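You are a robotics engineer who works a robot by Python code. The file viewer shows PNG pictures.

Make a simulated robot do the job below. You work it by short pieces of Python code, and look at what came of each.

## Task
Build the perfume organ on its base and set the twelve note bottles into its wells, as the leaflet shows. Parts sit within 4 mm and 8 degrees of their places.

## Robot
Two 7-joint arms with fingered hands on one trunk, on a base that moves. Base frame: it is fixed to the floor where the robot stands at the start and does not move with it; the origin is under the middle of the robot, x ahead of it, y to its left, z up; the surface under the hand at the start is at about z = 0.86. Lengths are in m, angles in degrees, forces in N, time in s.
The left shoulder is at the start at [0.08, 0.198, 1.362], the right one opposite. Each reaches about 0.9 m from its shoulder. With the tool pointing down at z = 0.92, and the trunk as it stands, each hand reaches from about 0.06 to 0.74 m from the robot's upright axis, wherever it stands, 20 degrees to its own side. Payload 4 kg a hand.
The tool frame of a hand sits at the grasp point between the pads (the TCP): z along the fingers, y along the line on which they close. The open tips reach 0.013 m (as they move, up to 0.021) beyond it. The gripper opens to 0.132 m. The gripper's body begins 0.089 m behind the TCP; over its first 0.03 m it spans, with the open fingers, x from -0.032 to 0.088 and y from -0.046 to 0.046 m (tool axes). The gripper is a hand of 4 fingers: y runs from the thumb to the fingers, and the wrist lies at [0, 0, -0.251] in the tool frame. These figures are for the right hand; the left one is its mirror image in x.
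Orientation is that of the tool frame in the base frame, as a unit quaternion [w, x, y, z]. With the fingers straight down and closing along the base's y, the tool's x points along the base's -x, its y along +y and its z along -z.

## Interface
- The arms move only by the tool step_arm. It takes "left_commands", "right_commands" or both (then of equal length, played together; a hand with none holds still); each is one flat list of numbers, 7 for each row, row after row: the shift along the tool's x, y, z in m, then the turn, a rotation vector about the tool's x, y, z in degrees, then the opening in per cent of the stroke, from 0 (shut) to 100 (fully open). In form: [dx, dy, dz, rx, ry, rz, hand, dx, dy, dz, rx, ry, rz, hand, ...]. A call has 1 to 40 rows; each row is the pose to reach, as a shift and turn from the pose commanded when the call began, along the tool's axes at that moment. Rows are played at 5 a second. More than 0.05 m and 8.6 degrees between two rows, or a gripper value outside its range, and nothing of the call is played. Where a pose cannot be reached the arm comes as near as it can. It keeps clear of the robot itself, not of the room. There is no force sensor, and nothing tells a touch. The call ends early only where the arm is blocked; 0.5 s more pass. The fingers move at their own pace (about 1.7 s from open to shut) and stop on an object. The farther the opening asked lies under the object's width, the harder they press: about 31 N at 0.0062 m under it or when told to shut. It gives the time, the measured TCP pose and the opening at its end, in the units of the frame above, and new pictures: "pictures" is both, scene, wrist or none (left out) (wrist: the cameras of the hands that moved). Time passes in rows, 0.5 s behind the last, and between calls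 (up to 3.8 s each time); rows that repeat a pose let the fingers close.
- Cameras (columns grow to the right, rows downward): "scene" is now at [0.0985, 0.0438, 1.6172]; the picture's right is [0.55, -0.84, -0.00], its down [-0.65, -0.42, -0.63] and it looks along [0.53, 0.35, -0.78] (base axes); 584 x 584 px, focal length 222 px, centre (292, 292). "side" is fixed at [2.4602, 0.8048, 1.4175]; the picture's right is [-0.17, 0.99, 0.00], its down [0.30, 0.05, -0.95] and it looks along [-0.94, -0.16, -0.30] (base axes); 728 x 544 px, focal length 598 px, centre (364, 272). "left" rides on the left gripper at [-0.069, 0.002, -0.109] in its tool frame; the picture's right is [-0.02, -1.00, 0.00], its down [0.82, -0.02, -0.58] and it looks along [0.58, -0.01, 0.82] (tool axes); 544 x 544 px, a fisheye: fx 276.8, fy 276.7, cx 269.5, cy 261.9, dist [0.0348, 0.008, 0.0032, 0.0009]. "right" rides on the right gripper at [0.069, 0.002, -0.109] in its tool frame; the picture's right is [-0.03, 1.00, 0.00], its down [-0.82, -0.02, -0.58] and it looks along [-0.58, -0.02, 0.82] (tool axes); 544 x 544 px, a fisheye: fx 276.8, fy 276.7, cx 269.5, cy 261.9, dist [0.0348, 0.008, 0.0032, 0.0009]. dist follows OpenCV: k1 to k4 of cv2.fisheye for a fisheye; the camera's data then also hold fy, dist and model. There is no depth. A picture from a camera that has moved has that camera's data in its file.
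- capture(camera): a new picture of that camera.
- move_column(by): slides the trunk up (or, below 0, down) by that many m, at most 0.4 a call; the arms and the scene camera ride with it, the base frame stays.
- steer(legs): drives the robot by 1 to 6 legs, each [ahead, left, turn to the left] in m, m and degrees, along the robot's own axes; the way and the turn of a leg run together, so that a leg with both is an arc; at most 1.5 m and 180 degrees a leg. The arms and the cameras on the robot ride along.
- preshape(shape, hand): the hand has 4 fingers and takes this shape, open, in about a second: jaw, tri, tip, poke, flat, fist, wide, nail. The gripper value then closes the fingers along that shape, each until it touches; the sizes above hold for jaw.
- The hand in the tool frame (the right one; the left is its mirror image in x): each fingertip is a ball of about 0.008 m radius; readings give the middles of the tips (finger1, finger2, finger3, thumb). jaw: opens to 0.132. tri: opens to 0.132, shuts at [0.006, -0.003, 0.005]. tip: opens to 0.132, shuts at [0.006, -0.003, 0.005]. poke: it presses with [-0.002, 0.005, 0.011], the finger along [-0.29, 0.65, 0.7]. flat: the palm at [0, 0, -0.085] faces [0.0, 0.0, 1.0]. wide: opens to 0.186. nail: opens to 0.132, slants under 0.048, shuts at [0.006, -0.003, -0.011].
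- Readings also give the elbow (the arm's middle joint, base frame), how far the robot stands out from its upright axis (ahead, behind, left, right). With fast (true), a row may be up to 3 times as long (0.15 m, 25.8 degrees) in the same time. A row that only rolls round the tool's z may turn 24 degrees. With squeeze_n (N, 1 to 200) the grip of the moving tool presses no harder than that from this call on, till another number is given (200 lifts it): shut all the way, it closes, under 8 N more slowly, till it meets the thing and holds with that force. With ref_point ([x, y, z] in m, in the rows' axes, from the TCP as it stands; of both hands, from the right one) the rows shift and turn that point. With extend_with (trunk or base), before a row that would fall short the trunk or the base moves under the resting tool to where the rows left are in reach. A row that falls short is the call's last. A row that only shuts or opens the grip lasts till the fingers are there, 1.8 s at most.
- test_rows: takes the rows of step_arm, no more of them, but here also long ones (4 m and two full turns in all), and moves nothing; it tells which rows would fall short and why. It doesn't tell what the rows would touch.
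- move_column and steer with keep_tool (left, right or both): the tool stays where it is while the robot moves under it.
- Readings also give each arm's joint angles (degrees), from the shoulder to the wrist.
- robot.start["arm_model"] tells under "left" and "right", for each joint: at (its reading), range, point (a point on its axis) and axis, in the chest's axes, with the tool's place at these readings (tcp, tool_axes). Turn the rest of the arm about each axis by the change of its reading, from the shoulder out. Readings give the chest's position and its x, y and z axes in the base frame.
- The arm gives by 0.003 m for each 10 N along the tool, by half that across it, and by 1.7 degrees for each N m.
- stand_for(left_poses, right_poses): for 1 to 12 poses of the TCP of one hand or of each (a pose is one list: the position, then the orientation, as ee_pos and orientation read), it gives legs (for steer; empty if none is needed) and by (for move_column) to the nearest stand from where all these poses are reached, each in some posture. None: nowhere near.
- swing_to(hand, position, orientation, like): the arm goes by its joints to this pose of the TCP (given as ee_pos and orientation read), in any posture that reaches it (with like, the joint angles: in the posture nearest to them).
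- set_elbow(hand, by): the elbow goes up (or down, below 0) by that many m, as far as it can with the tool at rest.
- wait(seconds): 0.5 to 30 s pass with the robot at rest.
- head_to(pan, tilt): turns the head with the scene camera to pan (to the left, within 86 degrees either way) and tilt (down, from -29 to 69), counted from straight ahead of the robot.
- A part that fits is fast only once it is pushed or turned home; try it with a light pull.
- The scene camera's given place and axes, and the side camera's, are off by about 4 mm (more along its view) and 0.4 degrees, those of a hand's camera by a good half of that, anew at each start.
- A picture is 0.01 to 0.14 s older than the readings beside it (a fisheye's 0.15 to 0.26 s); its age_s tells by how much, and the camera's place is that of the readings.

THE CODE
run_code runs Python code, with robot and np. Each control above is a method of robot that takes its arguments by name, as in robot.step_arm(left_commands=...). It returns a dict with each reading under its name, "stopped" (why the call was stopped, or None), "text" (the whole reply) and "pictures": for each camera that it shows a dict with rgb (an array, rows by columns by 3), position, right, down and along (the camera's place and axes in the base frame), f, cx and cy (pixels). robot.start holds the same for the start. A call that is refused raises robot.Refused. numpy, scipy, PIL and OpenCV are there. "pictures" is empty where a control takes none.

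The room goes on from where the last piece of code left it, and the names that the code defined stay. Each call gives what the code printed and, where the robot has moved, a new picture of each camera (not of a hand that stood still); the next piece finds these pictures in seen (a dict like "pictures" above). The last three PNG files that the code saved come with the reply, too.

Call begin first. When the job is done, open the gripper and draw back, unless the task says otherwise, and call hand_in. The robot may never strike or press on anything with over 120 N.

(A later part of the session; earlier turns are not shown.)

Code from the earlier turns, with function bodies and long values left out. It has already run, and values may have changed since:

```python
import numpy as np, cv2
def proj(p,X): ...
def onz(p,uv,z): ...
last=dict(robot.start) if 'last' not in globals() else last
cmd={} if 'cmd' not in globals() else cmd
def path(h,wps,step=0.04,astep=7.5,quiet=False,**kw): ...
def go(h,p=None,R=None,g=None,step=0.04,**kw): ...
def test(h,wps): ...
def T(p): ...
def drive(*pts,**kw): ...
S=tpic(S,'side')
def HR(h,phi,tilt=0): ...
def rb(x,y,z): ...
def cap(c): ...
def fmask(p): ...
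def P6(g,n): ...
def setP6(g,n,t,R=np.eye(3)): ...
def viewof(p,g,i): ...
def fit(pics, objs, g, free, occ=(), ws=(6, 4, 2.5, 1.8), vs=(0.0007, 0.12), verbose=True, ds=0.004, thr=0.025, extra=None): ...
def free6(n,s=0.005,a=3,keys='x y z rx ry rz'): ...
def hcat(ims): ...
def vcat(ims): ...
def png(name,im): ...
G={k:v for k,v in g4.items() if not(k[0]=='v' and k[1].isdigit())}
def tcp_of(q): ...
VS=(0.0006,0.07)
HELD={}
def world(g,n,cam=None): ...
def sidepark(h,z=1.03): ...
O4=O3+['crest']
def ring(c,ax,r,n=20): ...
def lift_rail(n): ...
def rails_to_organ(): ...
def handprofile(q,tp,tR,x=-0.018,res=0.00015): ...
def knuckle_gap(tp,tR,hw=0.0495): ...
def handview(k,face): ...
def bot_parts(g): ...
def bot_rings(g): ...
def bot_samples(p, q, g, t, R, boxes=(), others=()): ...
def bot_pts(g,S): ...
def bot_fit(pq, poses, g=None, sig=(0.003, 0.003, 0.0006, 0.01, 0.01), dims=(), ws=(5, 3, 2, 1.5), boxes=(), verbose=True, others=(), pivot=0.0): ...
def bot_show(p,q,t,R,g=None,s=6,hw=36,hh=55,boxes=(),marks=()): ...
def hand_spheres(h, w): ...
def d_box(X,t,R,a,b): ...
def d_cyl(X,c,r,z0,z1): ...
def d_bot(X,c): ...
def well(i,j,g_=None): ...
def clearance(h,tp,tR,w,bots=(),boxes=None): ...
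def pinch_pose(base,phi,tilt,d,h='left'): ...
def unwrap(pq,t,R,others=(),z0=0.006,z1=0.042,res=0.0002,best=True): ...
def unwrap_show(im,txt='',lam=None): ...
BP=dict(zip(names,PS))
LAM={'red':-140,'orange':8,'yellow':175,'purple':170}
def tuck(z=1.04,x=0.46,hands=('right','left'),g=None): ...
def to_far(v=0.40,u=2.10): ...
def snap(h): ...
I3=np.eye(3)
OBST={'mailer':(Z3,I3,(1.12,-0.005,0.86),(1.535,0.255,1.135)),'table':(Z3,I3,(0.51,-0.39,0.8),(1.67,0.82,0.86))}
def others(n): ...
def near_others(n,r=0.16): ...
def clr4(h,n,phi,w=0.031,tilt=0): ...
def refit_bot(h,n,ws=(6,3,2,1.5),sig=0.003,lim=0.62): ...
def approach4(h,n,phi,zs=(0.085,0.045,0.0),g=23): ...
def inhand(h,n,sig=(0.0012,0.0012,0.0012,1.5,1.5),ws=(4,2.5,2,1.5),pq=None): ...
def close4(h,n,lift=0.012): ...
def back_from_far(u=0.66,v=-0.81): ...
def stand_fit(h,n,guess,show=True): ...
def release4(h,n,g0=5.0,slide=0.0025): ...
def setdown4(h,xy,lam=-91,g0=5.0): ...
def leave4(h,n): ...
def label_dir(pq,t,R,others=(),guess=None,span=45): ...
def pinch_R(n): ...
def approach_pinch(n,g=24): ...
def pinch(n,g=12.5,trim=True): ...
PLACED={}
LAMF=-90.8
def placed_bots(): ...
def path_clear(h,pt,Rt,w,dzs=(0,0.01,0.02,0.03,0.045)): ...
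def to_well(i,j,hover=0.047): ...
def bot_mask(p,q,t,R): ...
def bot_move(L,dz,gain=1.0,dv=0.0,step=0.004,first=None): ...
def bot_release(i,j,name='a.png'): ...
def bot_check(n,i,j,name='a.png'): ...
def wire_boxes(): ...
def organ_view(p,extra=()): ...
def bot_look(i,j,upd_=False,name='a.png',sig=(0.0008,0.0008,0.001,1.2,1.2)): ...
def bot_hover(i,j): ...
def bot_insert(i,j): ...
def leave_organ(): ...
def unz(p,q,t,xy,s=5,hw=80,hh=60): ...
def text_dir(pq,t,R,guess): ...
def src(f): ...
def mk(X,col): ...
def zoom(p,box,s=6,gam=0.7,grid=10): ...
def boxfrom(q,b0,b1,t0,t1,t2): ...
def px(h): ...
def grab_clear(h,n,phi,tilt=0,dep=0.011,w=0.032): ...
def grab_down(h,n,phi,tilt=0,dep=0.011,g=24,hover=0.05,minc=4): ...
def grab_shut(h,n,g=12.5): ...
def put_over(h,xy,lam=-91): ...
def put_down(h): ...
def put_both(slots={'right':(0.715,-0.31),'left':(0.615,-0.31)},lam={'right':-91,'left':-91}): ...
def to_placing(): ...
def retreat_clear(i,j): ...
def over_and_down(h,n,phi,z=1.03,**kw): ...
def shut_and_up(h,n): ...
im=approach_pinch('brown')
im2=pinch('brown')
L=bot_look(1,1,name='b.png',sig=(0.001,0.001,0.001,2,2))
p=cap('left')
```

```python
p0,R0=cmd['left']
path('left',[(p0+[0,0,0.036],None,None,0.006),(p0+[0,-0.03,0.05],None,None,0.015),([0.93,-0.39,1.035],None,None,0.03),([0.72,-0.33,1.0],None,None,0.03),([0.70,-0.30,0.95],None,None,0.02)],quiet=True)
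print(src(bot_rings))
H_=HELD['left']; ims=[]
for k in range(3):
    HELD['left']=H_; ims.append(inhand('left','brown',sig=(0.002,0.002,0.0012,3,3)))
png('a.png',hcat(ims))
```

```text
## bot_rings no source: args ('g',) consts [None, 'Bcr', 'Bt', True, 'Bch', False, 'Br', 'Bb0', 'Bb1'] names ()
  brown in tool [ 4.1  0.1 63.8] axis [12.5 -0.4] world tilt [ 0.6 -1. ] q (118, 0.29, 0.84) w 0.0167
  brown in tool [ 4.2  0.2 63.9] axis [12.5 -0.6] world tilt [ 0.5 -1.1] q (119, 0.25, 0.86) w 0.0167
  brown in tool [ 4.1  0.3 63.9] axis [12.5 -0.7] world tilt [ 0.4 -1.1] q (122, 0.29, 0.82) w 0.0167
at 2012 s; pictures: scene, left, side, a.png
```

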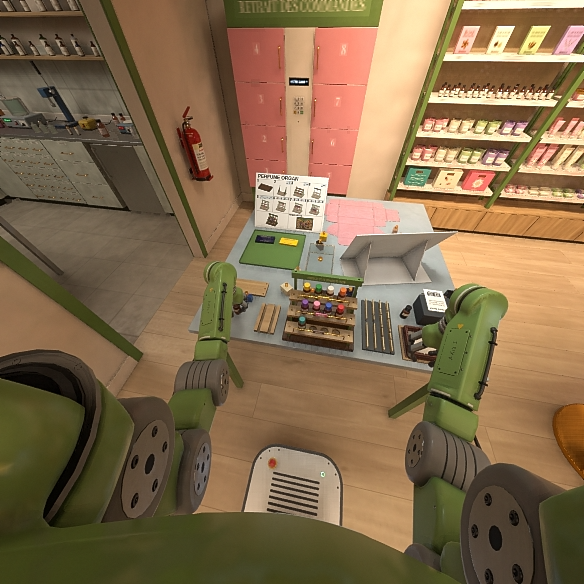

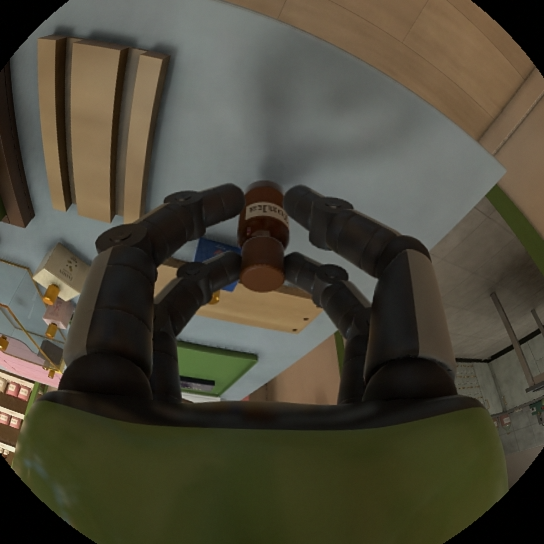

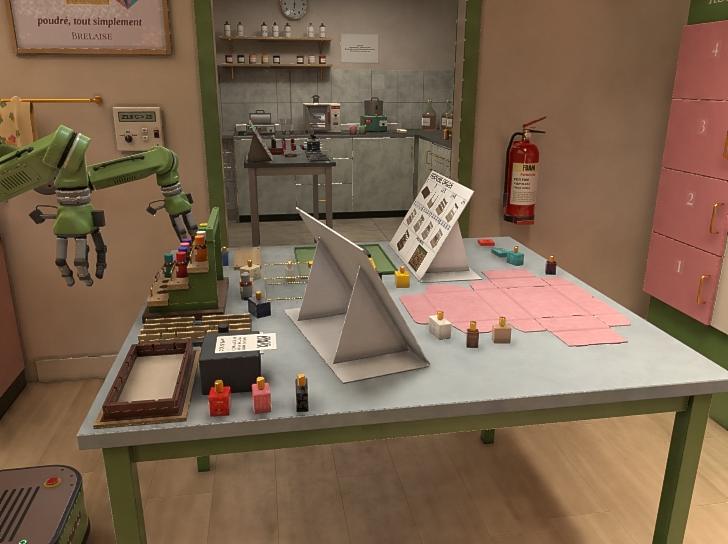

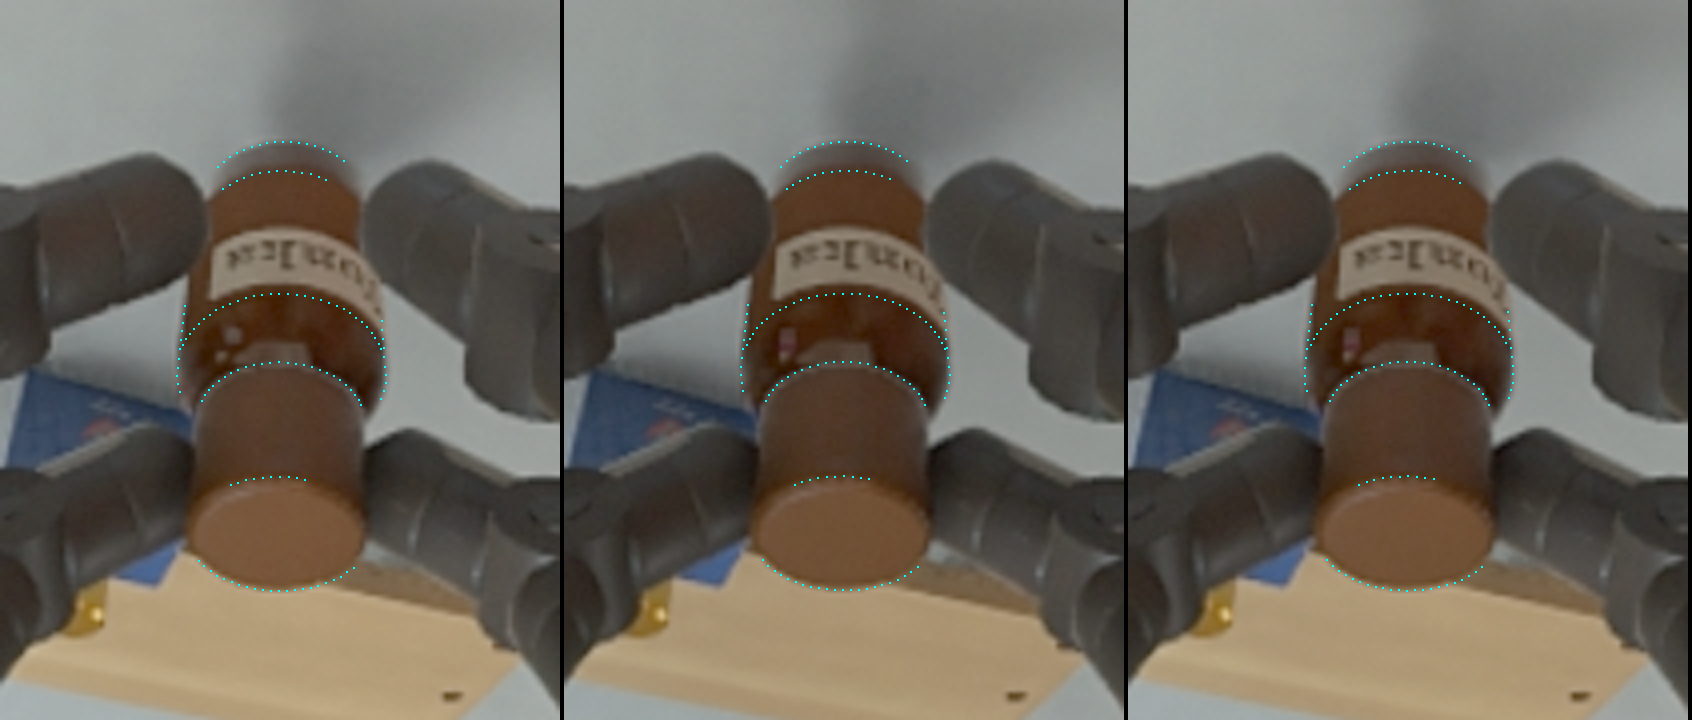

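```python
wp=to_well(1,1); path('left',wp[:4],quiet=True); L=bot_look(1,1,name=None)
def shelf_check(i,name='a.png'):
    p=cap('left'); q=viewof(p,G,99); pm=dict(p); m=fmask(p); ex=[]
    if 'left' in HELD: tp,tR=tcp_of(q); ex=[(tp+tR@HELD['left'][1],tR@HELD['left'][2])]
    for P_ in ex+[BP[k] for k in PLACED]: m=m|bot_mask(p,q,*P_)
    pm['mask']=m; s='shelf_%d'%i
    g1=fit([pm],O4,G,free6(s,0.001,0.3,'x y rz'),occ=['rail_pink','rail_brown','rail_yellow'],vs=VS,ws=(4,2.5,1.8),verbose=False); q=viewof(p,g1,0)
    print(s,'shift mm',((P6(g1,s)[0]-P6(G,s)[0])*1000).round(2),'rz',round(g1[s+'.rz']-G[s+'.rz'],2))
    q0=organ_view(p,ex); c=proj(q0,well(i,2)+[0,0,0.009])[0].round().astype(int); box=(max(c[0]-100,0),max(c[1]-60,0),c[0]+110,c[1]+60); sc_=7
    im=zoom(p,box,sc_,0.6)
    for j in range(4):
        for u_ in proj(q0,ring(well(i,j)+[0,0,0.009],(0,0,1),G['sWr'],36)):
            cc=((u_-box[:2]+0.5)*sc_-0.5).round().astype(int); cv2.circle(im,tuple(cc.tolist()),1,(255,0,255),-1)
    png(name,im); return g1
g1=shelf_check(1)
```

```text
base-well [  0.3 -15.2  46. ] fit [ -0.3 -15.5  46.3] tilt [0.8 0. ] | tcp-cmd [ 0.6 -0.4 -0.1] (512, 0.35) (131, 0.29, 0.8) [('blue', 36.1), ('teal', 36.9)]
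shelf_1 shift mm [-0.57  0.11  0.  ] rz 0.14
at 2018 s; pictures: scene, left, side, a.png
```

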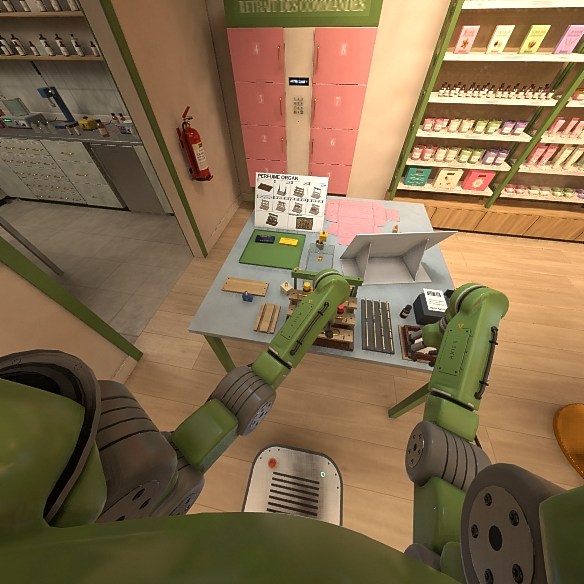

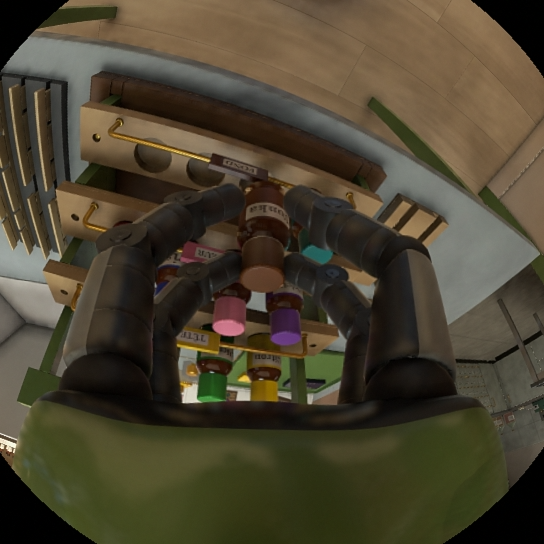

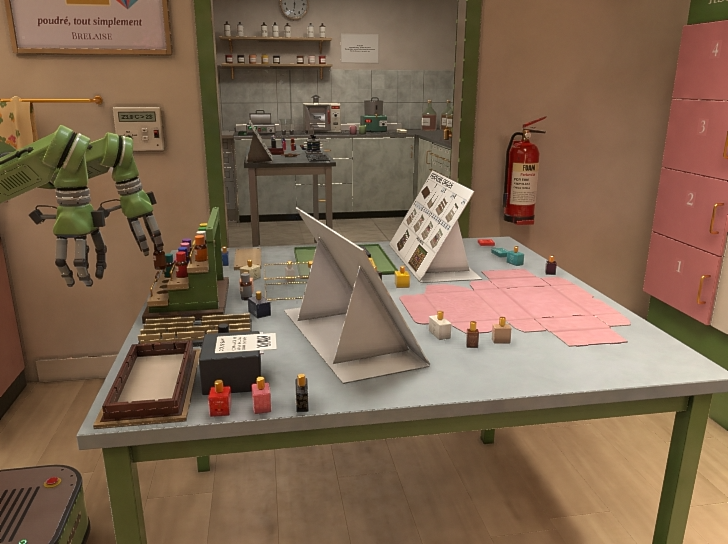

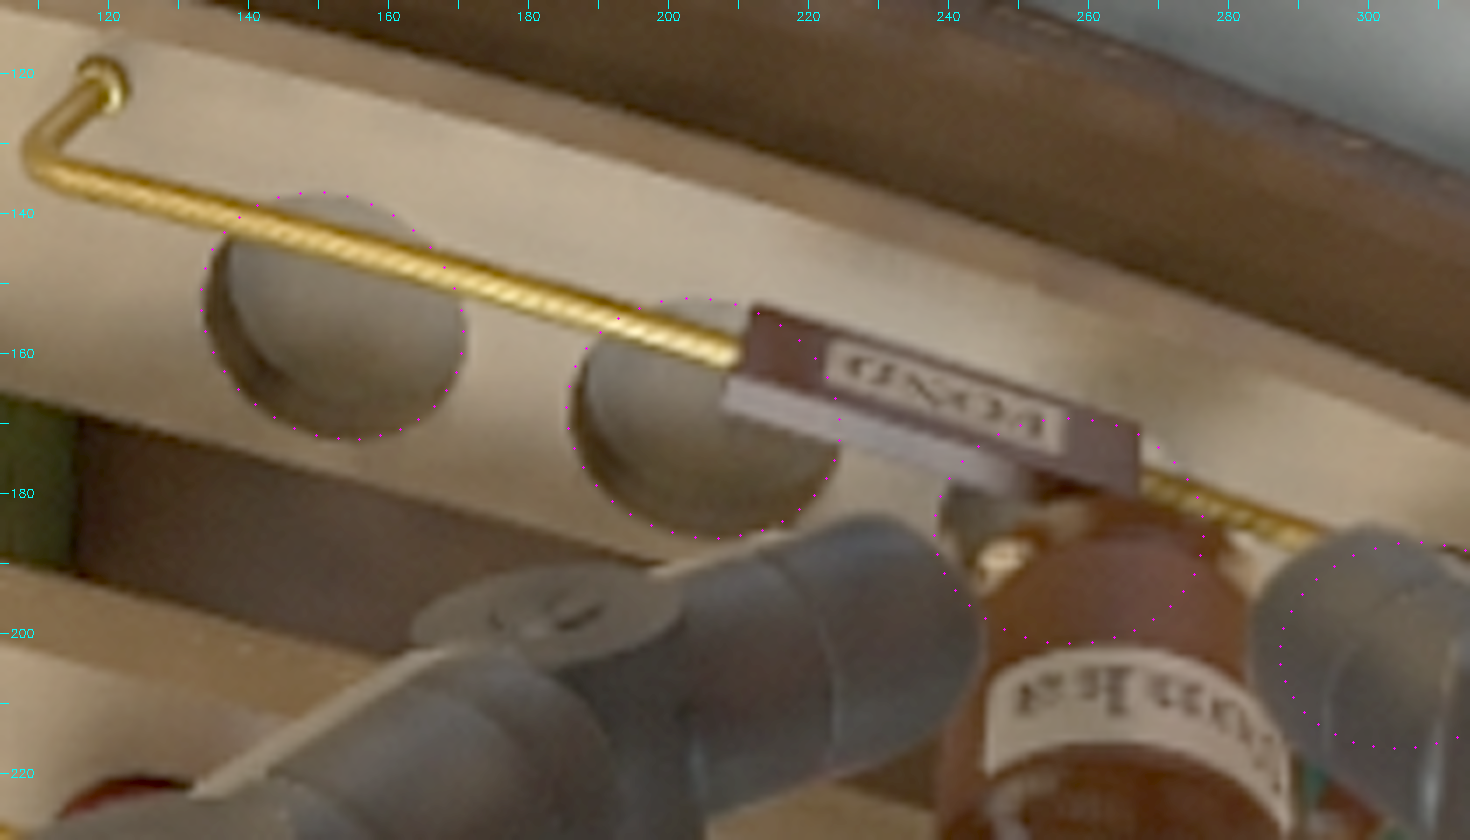

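```python
setP6(G,'shelf_1',*P6(g1,'shelf_1'))
def bot_settle(i,j,tol=0.0006,n=4):
    L=bot_look(i,j); bot_move(L,0.034,dv=-0.0007,first=0,step=0.008); L=bot_look(i,j)
    bot_move(L,0.0125,gain=0.7,first=-0.002,step=0.005); L=bot_look(i,j)
    for k in range(n):
        if np.linalg.norm(L['e'][:2])<tol: break
        bot_move(L,0.0112,gain=0.6); L=bot_look(i,j)
    return L
L=bot_settle(1,1)
```

```text
base-well [  0.6 -15.2  45.9] fit [  0.3 -15.7  46.1] tilt [0.4 0. ] | tcp-cmd [ 0.4 -0.4 -0.2] (508, 0.31) (128, 0.3, 0.82) [('blue', 36.0), ('teal', 36.7)]
  base-well [-1.1 -1.9 33.7] fit [-1.2 -1.8 33.8] tilt [-0.1 -0.1] | tcp-cmd [-1.4 -1.1 -0.2] (554, 0.28) (122, 0.29, 0.83) [('rail_pink', 20.6), ('teal', 22.4)]
  base-well [-0.6  0.2 13. ] fit [-0.8 -0.5 13. ] tilt [0.  0.7] | tcp-cmd [-0.3  0.6  0.4] (477, 0.35) (100, 0.28, 0.84) [('teal', 8.8), ('rail_pink', 9.3)]
at 2022 s; pictures: scene, left, side, a.png
```

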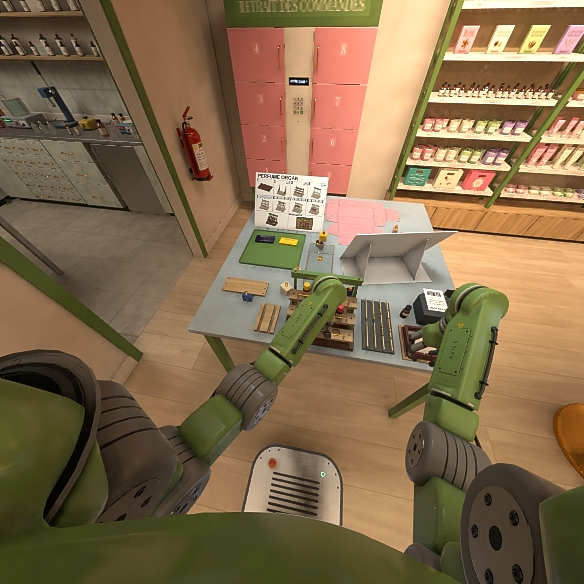

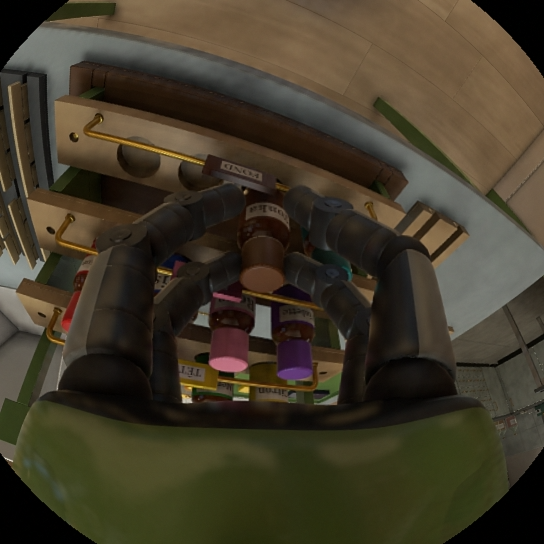

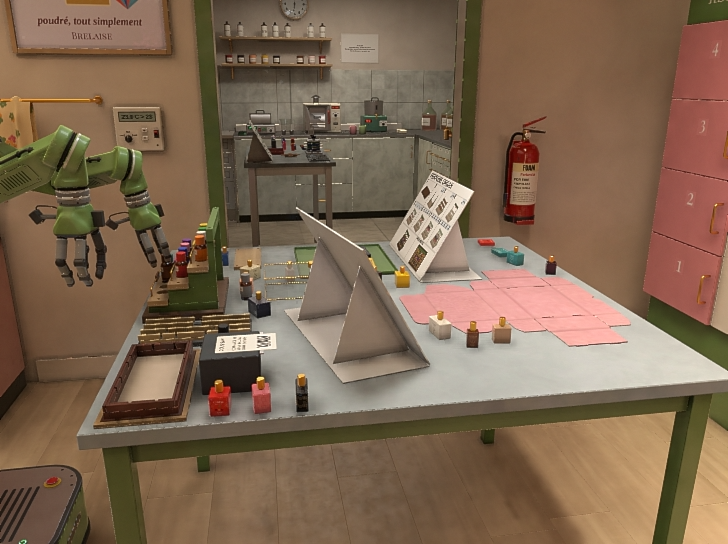

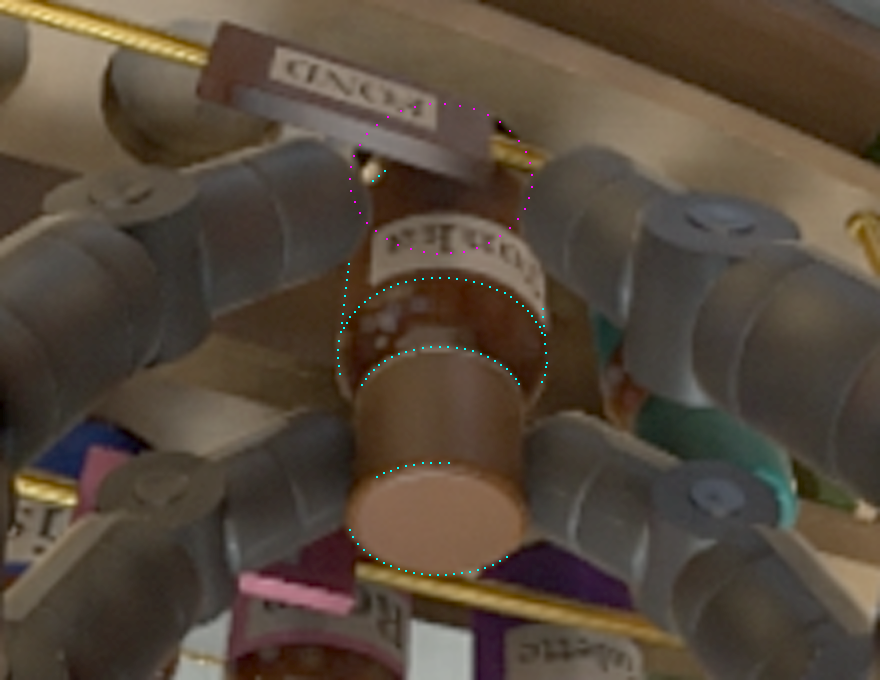

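```python
L=bot_look.last; L['e']=np.r_[-0.0004,0.0002,L['e'][2]]
L=bot_insert(1,1); im=bot_release(1,1); LAM['brown']=LAMF
```

```text
base-well [0.9 0.1 3.3] fit [ 1.2 -1.2  3.5] tilt [-0.3  1.1] | tcp-cmd [ 1.3  0.1 -0.7] (464, 0.37) (92, 0.31, 0.73) [('rail_pink', 6.5), ('teal', 6.6)]
  base-well [ 0.1 -0.1  0.2] fit [ 0.1 -1.4  0.4] tilt [-0.3  1.1] | tcp-cmd [ 0.4 -0.3  1. ] (455, 0.42) (90, 0.27, 0.74) [('teal', 5.1), ('rail_pink', 6.9)]
  brown placed: off mm [ 0.1 -1.1  0. ] tilt [-0.7  0.5] (146, 0.51, 0.68)
  label -73.3 [(np.float64(-73.3), np.float64(3.9))]
at 2031 s; pictures: scene, left, side, a.png
```

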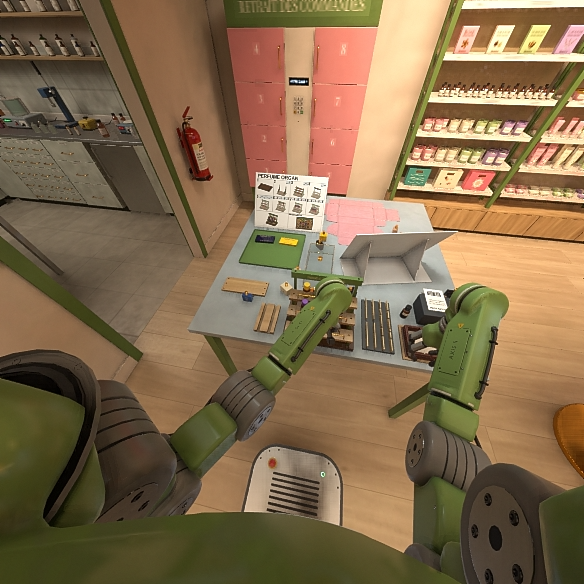

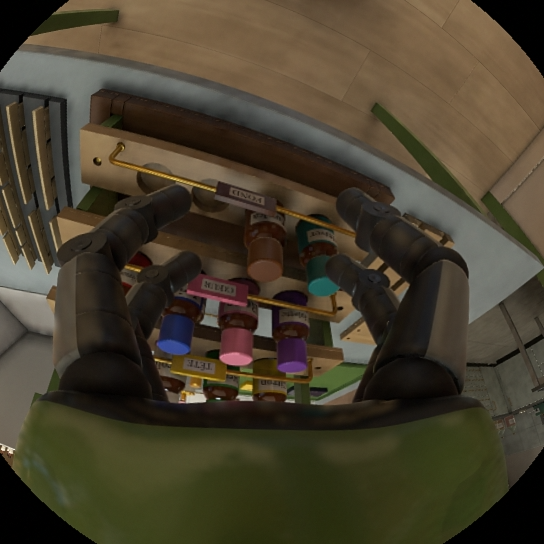

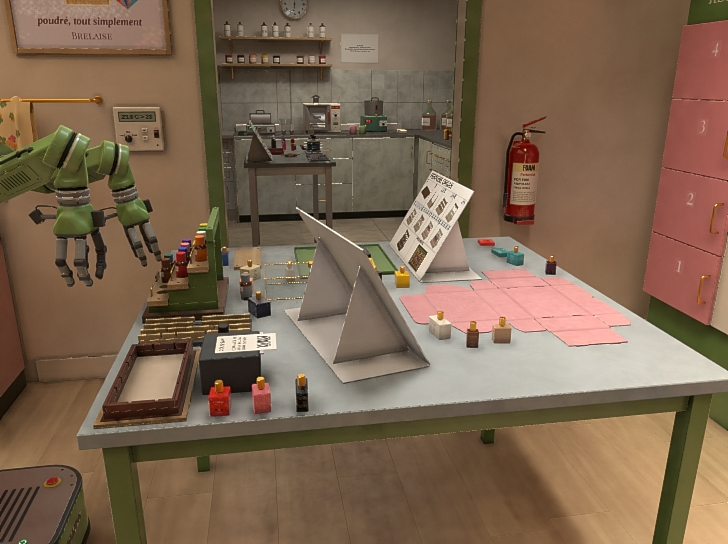

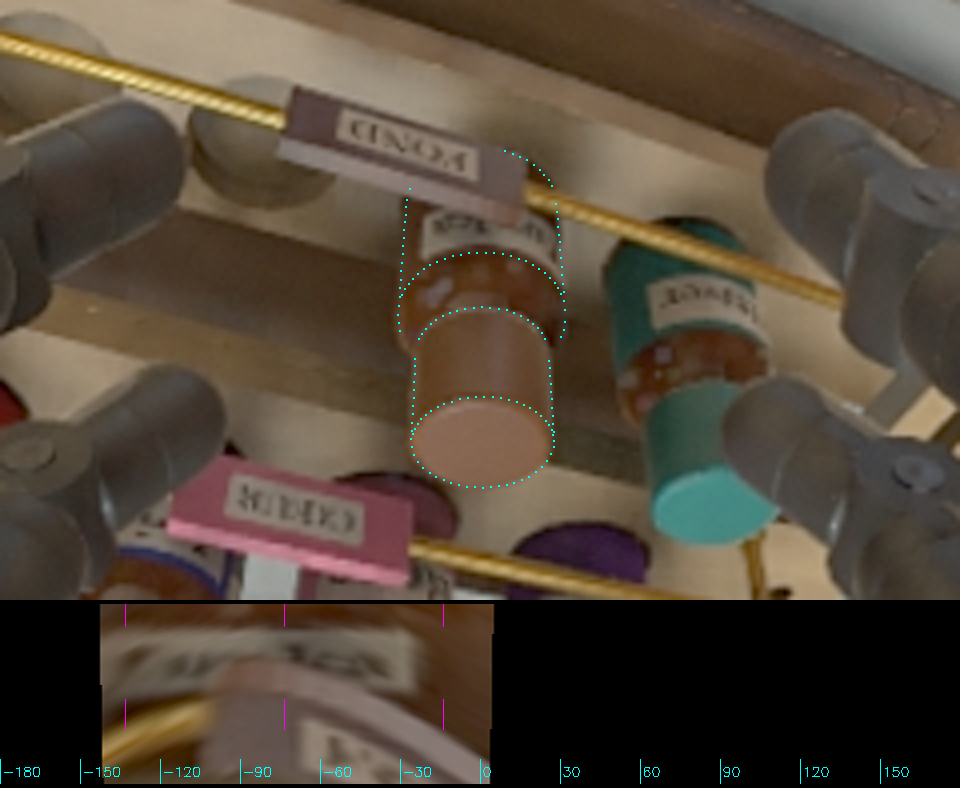

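```python
leave_organ(); sidepark('right'); go('left',[0.72,-0.36,1.04],HR('left',90,15),g=45,quiet=True)
drive((1.05,-0.70,90))
go('left',[0.76,-0.12,1.04],HR('left',50,15),quiet=True)
test('left',[([0.80,-0.10,1.04],HR('left',10,22))])
go('left',[0.80,-0.10,1.04],HR('left',10,22),quiet=True)
p1,q1=snap('left'); png('a.png',zoom(p1,(150,120,390,330),5,0.6,20)); print(proj(q1,BP['grey'][0]+[0,0,0.068]),np.round(last['left_joint angles']),last['left_elbow'] if 'left_elbow' in last else [k for k in last])
```

```text
robot [ 1.052 -0.701 89.8  ] out [0.558, 0.275, 0.375, 0.589]
every row is in reach
left fingertips at the last pose, as now bent (base frame): [[0.792, 0.139, 1.029], [0.821, 0.155, 1.042], [0.784, 0.22, 1.043], [0.755, 0.203, 1.029]]
[[208.671  277.9508]] [  16.   18.   48.   41.   76. -138. -126.] [0.8828, -0.1126, 1.2176]
at 2043 s; pictures: scene, right, left, side, a.png
```

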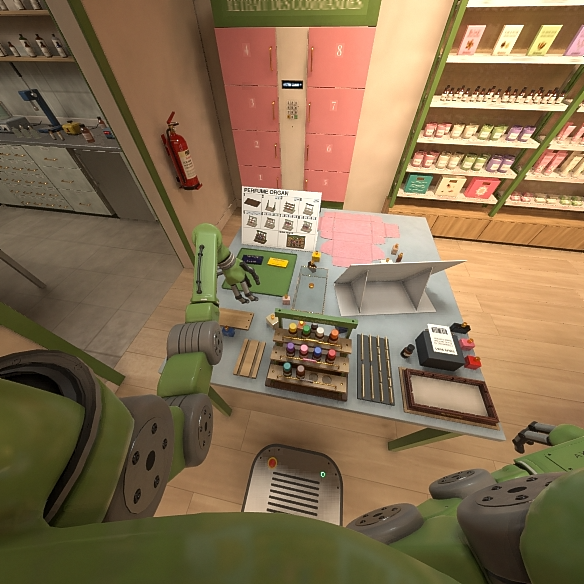

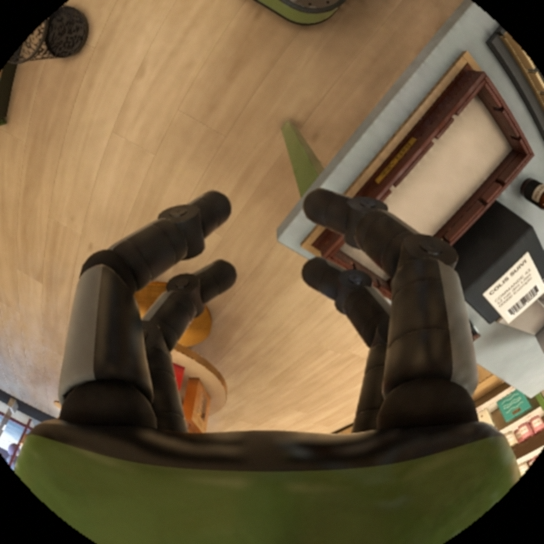

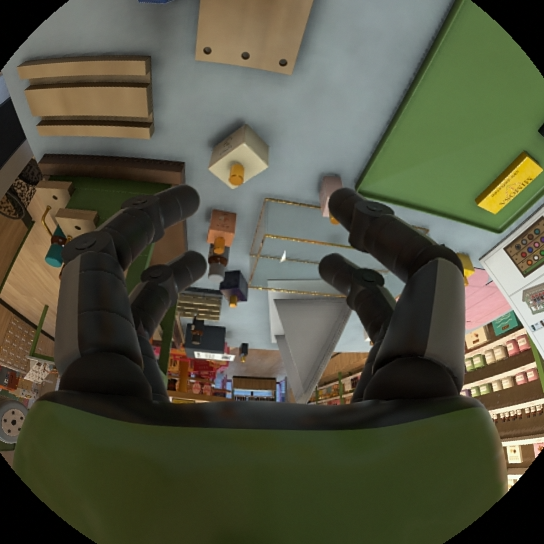

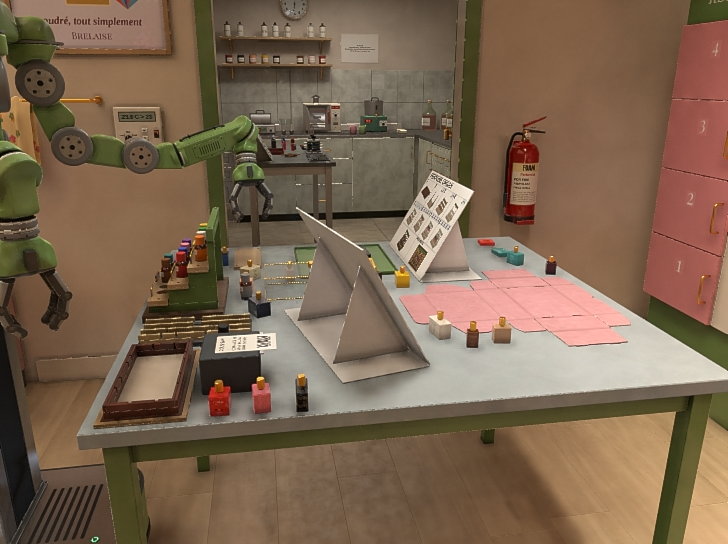

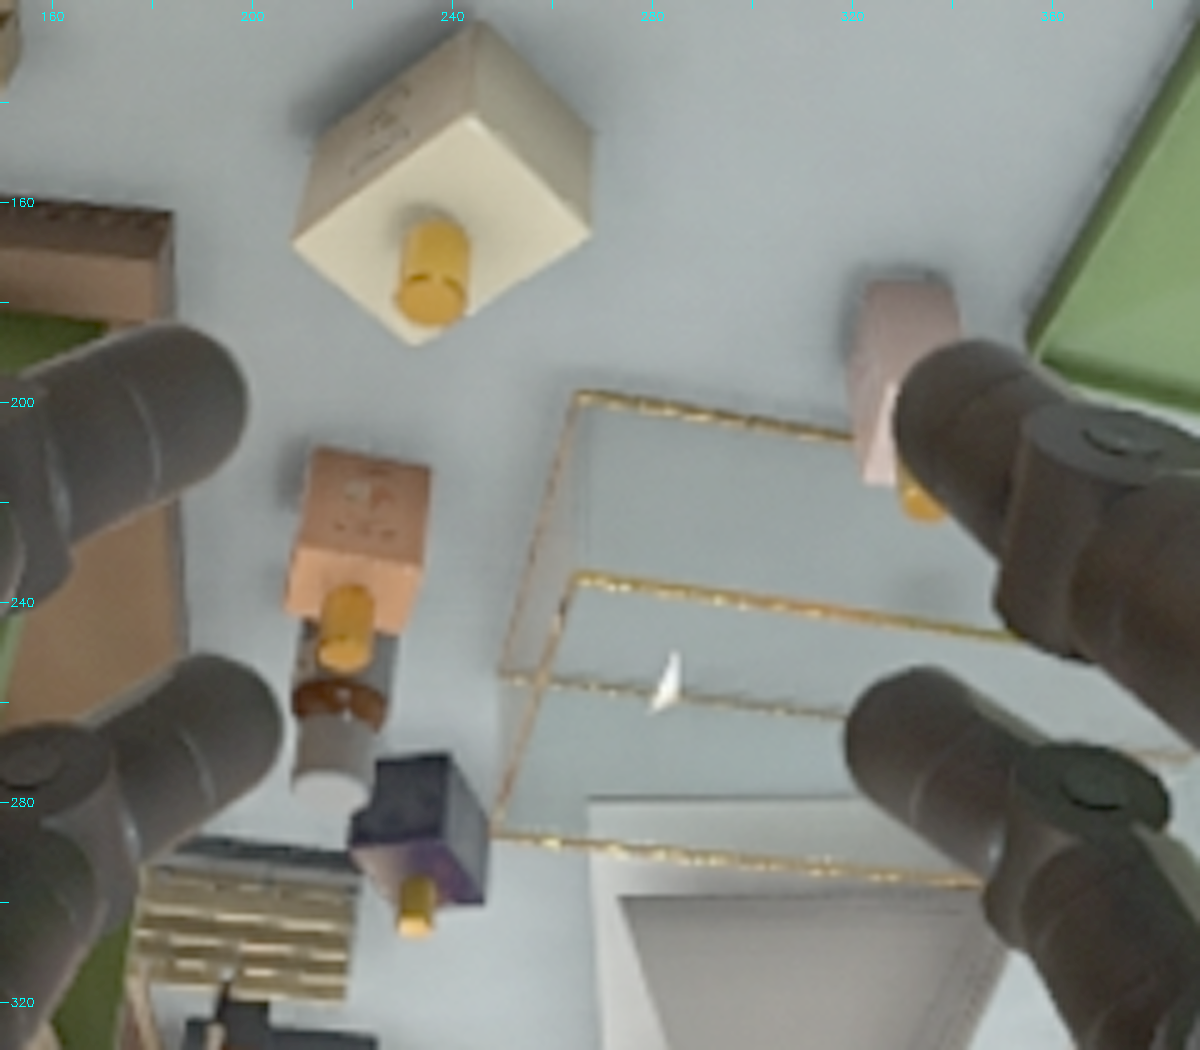

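```python
Z=lambda x,y:(150+x/5-0.5,120+y/5-0.5)
a=np.ravel(onz(q1,Z(331,792),0.9286)); print('grey',a); BP['grey']=(np.r_[a[:2],0.8602],I3)
OBST['porange']=boxfrom(q1,Z(315,449),Z(432,465),Z(293,553),Z(422,569),Z(286,610))
OBST['porangecap']=(OBST['porange'][0],I3,(-0.007,-0.007,0),(0.007,0.007,0.062))
OBST['pnavy']=boxfrom(q1,Z(376,760),Z(447,752),Z(352,846),Z(446,838),Z(368,908))
OBST['pnavycap']=(OBST['pnavy'][0],I3,(-0.008,-0.008,0),(0.008,0.008,0.075))
for z in(0.915,0.92,0.925): print('caps',z,np.ravel(onz(q1,Z(345,655),z)),np.ravel(onz(q1,Z(415,928),z)))
b0=np.ravel(onz(q1,Z(578,397),0.861)); b1=np.ravel(onz(q1,Z(500,678),0.861)); print('glass',b0,b1)
for z in(0.9,0.91,0.92,0.93): print(z,np.ravel(onz(q1,Z(576,578),z)),np.ravel(onz(q1,Z(492,830),z)))
print(np.ravel(onz(q1,Z(590,798),0.861)))
```

```text
grey [ 1.0421 -0.125   0.9286]
box [ 0.9895 -0.124   0.86  ] L 0.03338175056249068 W -0.025098399675793526 H 0.03649999999999709 err 0.0012832322923905992
box [ 1.1583 -0.0917  0.86  ] L 0.035217608178881366 W -0.051816744304057576 H 0.0354999999999972 err 0.0076753550410481415
caps 0.915 [ 0.993  -0.1243  0.915 ] [ 1.164  -0.0923  0.915 ]
caps 0.92 [ 0.9856 -0.1241  0.92  ] [ 1.1524 -0.0929  0.92  ]
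caps 0.925 [ 0.9783 -0.1239  0.925 ] [ 1.1408 -0.0934  0.925 ]
glass [ 0.9435 -0.0732  0.861 ] [ 1.0756 -0.075   0.861 ]
0.9 [ 0.9689 -0.0685  0.9   ] [ 1.1096 -0.0715  0.9   ]
0.91 [ 0.9563 -0.0706  0.91  ] [ 1.0905 -0.0735  0.91  ]
0.92 [ 0.9437 -0.0728  0.92  ] [ 1.0715 -0.0755  0.92  ]
0.93 [ 0.9311 -0.075   0.93  ] [ 1.0524 -0.0776  0.93  ]
[ 1.15   -0.0303  0.861 ]
at 2043 s; pictures: none, as the robot has not moved
```

```python
OBST['glass']=(np.zeros(3),I3,(0.941,-0.077,0.86),(1.078,0.2,0.923)); OBST['porangecap']=(np.array([0.9895,-0.124,0.86]),I3,(-0.007,-0.007,0),(0.007,0.007,0.059))
for tilt in(0,8,14):
    for phi in(160,180,195,210,225,240,270): print(tilt,phi,grab_clear('left','grey',phi,tilt,0.009))
```

```text
0 160 [('glass', 4.6), ('crest', 6.7), ('shelf_3', 13.9), ('white', 19.3)]
0 180 [('glass', 2.9), ('crest', 16.0), ('shelf_3', 23.0), ('white', 30.9)]
0 195 [('glass', -1.4), ('crest', 17.4), ('shelf_3', 24.8), ('white', 30.7)]
0 210 [('glass', -4.4), ('crest', 21.2), ('porangecap', 27.5), ('porange', 28.2)]
0 225 [('glass', -6.4), ('porangecap', 19.1), ('porange', 24.4), ('mailer', 25.8)]
0 240 [('glass', -6.1), ('porangecap', 10.7), ('porange', 21.9), ('crest', 35.1)]
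0 270 [('glass', 3.8), ('porangecap', 5.0), ('porange', 20.0), ('crest', 42.0)]
8 160 [('crest', 1.8), ('glass', 5.0), ('shelf_3', 11.8), ('panel_R', 12.2)]
8 180 [('glass', -0.2), ('crest', 16.4), ('shelf_3', 23.1), ('white', 30.2)]
8 195 [('glass', -5.5), ('crest', 20.5), ('shelf_3', 26.6), ('white', 31.9)]
8 210 [('glass', -8.0), ('mailer', 20.0), ('crest', 26.7), ('porangecap', 27.9)]
8 225 [('glass', -9.5), ('mailer', 10.5), ('porangecap', 20.5), ('porange', 24.4)]
8 240 [('glass', -9.1), ('porangecap', 12.1), ('porange', 21.9), ('mailer', 24.9)]
8 270 [('glass', 0.4), ('porangecap', 4.9), ('porange', 20.0), ('table', 46.6)]
14 160 [('crest', -3.2), ('glass', 5.2), ('panel_R', 6.4), ('shelf_3', 10.5)]
14 180 [('glass', -1.0), ('crest', 16.9), ('shelf_3', 23.1), ('white', 29.3)]
14 195 [('glass', -9.2), ('crest', 23.0), ('shelf_3', 27.9), ('porange', 33.1)]
14 210 [('glass', -11.0), ('mailer', 13.8), ('porangecap', 27.9), ('porange', 28.2)]
14 225 [('glass', -11.0), ('mailer', 0.4), ('porangecap', 21.0), ('porange', 24.4)]
14 240 [('glass', -11.0), ('porangecap', 13.2), ('mailer', 17.9), ('porange', 21.9)]
14 270 [('glass', -1.2), ('porangecap', 4.7), ('porange', 19.5), ('table', 42.9)]
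at 2043 s; pictures: none, as the robot has not moved
```

```python
for tilt in(0,8,14):
    for phi in(-30,-20,-10,0,10,20): print(tilt,phi,grab_clear('left','grey',phi,tilt,0.009,w=0.031))
print('crest',P6(G,'crest')[0],[(np.round(t+R@a,4),np.round(t+R@b,4)) for R,t,a,b in world(G,'crest')[1]])
```

```text
0 -30 [('porangecap', -5.3), ('glass', -0.6), ('porange', 15.1), ('crest', 20.7)]
0 -20 [('porangecap', -2.7), ('glass', 2.9), ('porange', 15.1), ('crest', 18.0)]
0 -10 [('porangecap', 4.5), ('glass', 7.1), ('porange', 15.1), ('crest', 16.3)]
0 0 [('porangecap', 10.3), ('glass', 12.2), ('crest', 15.5), ('porange', 16.2)]
0 10 [('porangecap', 2.9), ('crest', 10.2), ('glass', 12.6), ('porange', 15.1)]
0 20 [('porangecap', -3.8), ('crest', 6.3), ('shelf_3', 12.1), ('glass', 13.7)]
8 -30 [('porangecap', -7.1), ('glass', -2.9), ('porange', 10.1), ('crest', 26.0)]
8 -20 [('porangecap', -2.4), ('glass', 0.2), ('porange', 10.1), ('crest', 21.7)]
8 -10 [('glass', 4.2), ('porangecap', 4.7), ('porange', 10.2), ('crest', 18.3)]
8 0 [('glass', 9.5), ('porangecap', 10.5), ('porange', 11.5), ('crest', 16.0)]
8 10 [('porangecap', 3.1), ('crest', 8.7), ('porange', 10.1), ('glass', 12.8)]
8 20 [('porangecap', -3.7), ('crest', 0.9), ('panel_L', 10.0), ('porange', 10.1)]
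14 -30 [('porangecap', -6.7), ('glass', -5.4), ('porange', 6.4), ('crest', 30.0)]
14 -20 [('glass', -2.4), ('porangecap', -1.7), ('porange', 6.4), ('crest', 24.7)]
14 -10 [('glass', 2.0), ('porangecap', 5.2), ('porange', 6.5), ('crest', 20.0)]
14 0 [('glass', 7.3), ('porange', 8.4), ('porangecap', 10.9), ('crest', 16.4)]
14 10 [('porangecap', 3.6), ('crest', 5.9), ('porange', 6.4), ('glass', 12.9)]
14 20 [('crest', -4.4), ('porangecap', -3.4), ('panel_L', 3.6), ('porange', 6.4)]
crest [ 1.0413 -0.198   1.0565] [(array([ 0.9112, -0.2046,  1.0569]), array([ 1.1714, -0.1918,  1.0852]))]
at 2043 s; pictures: none, as the robot has not moved
```

```python
Rg=HR('left',0,0)
go('left',[0.78,-0.04,1.03],Rg,g=23.5,quiet=True)
drive((1.05,-0.75,90))
def line_clear(h,pts,R,w,skip=()):
    c={}
    for a,b in zip(pts[:-1],pts[1:]):
        for f in np.linspace(0,1,9):
            for k,v in clearance(h,np.array(a)*(1-f)+np.array(b)*f,R,w,{m:BP[m][0] for m in BP if m not in skip},OBST).items(): c[k]=min(c.get(k,999),v)
    return sorted(c.items(),key=lambda kv:kv[1])[:4]
pt,Rt=pinch_pose(BP['grey'][0],0,0,0.009); pts=[cmd['left'][0],[0.80,-0.085,1.01],[pt[0],-0.085,1.005],[pt[0],-0.105,0.99]]
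c=line_clear('left',pts,Rg,0.031); print(pt,c); assert c[0][1]>15
path('left',[(p_,Rg) for p_ in pts[1:]],step=0.025,quiet=True)
print(np.round(last['left_joint angles']),last['left_elbow'])
p,q,t=refit_bot('left','grey',ws=(10,6,3,2,1.5),sig=0.005)
lam,im2=label_dir([(p,q)],t,I3,guess=None); png('a.png',vcat([bot_show(p,q,t,I3,s=4,hw=120,hh=90,marks=[ring(OBST['porangecap'][0]+[0,0,0.057],(0,0,1),0.007,20),np.array([[u_,-0.075,0.92] for u_ in np.linspace(0.943,1.075,30)])]),im2]))
```

```text
robot [ 1.05 -0.75 90.2 ] out [0.718, 0.275, 0.367, 0.588]
[ 1.0241 -0.125   0.9246] [('crest', 30.2), ('panel_L', 42.9), ('green', 48.4), ('grey', 48.4)]
[ -17.   44.   20.   30.   39. -116. -125.] [1.0153, -0.0557, 1.2551]
  grey moved [0.8 0.5 0.1] q (111, 0.22, 0.92) tcp-cmd [-0.5  3.6 -2.8] base in tool [ 19.7  22.1 127. ]
  label -160.7 [(np.float64(-160.7), np.float64(0.8))]
at 2050 s; pictures: scene, right, left, side, a.png
```

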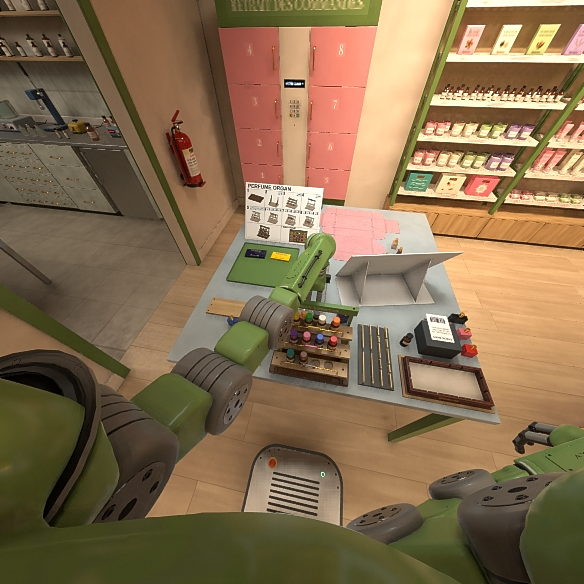

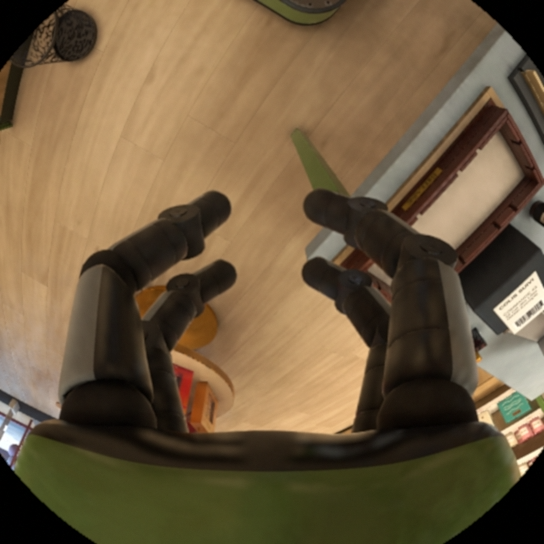

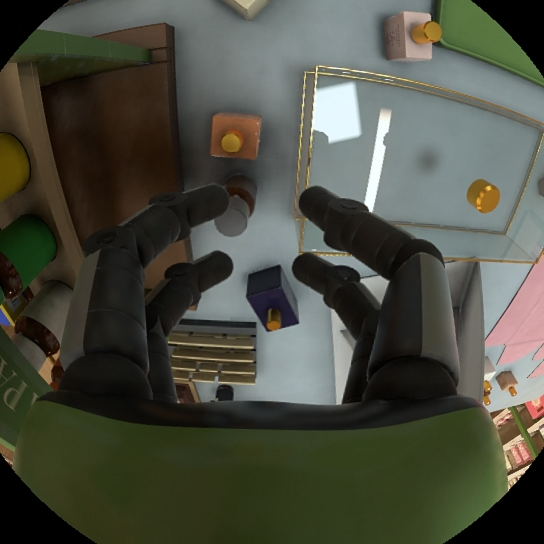

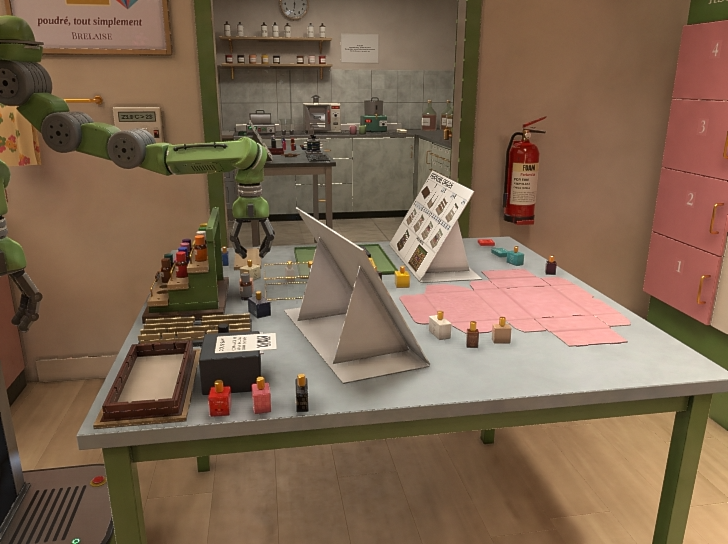

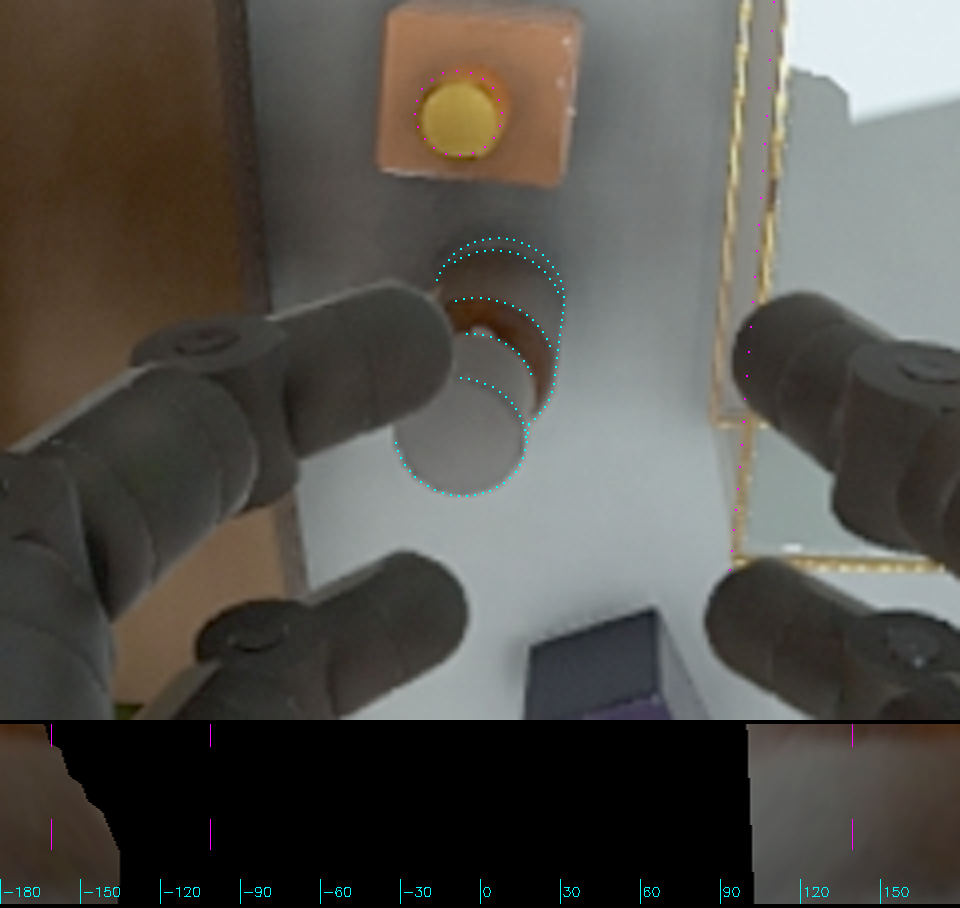

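```python
cmd['left']=tcp_of(q); LAM['grey']=-20.
im=grab_down('left','grey',0,0,0.009,g=23.5,hover=0.045); sd=cap('side'); S_=S if isinstance(S,dict) else {'rgb':S}
png('a.png',hcat([im,zoom(sd,(195,150,295,320),4,0.7)]))
```

```text
clear [('glass', 11.5), ('porangecap', 11.6), ('crest', 15.9), ('porange', 16.6)]
  grey moved [-0.9 -1.6  0.3] q (167, 0.18, 0.91) tcp-cmd [0.1 0.8 0.5] base in tool [ 16.6   2.8 109.6]
  grey moved [1.2 2.2 0.3] q (183, 0.21, 0.93) tcp-cmd [ 1.4  0.9 -0.7] base in tool [18.2 -1.6 87.3]
  grey moved [-2.2 -0.6  0.5] q (203, 0.26, 0.86) tcp-cmd [-3.  -0.6  1.3] base in tool [18.6 -0.1 65.3]
  cap - pinch (tool) mm [0.8 0.  1.3]
  grey moved [ 1.4 -1.1  0.8] q (200, 0.27, 0.91) tcp-cmd [-0.9 -1.3  1.8] base in tool [17.3  0.2 64.5]
  cap - pinch (tool) mm [-0.5  0.3  0.9]
at 2056 s; pictures: scene, left, side, a.png
```

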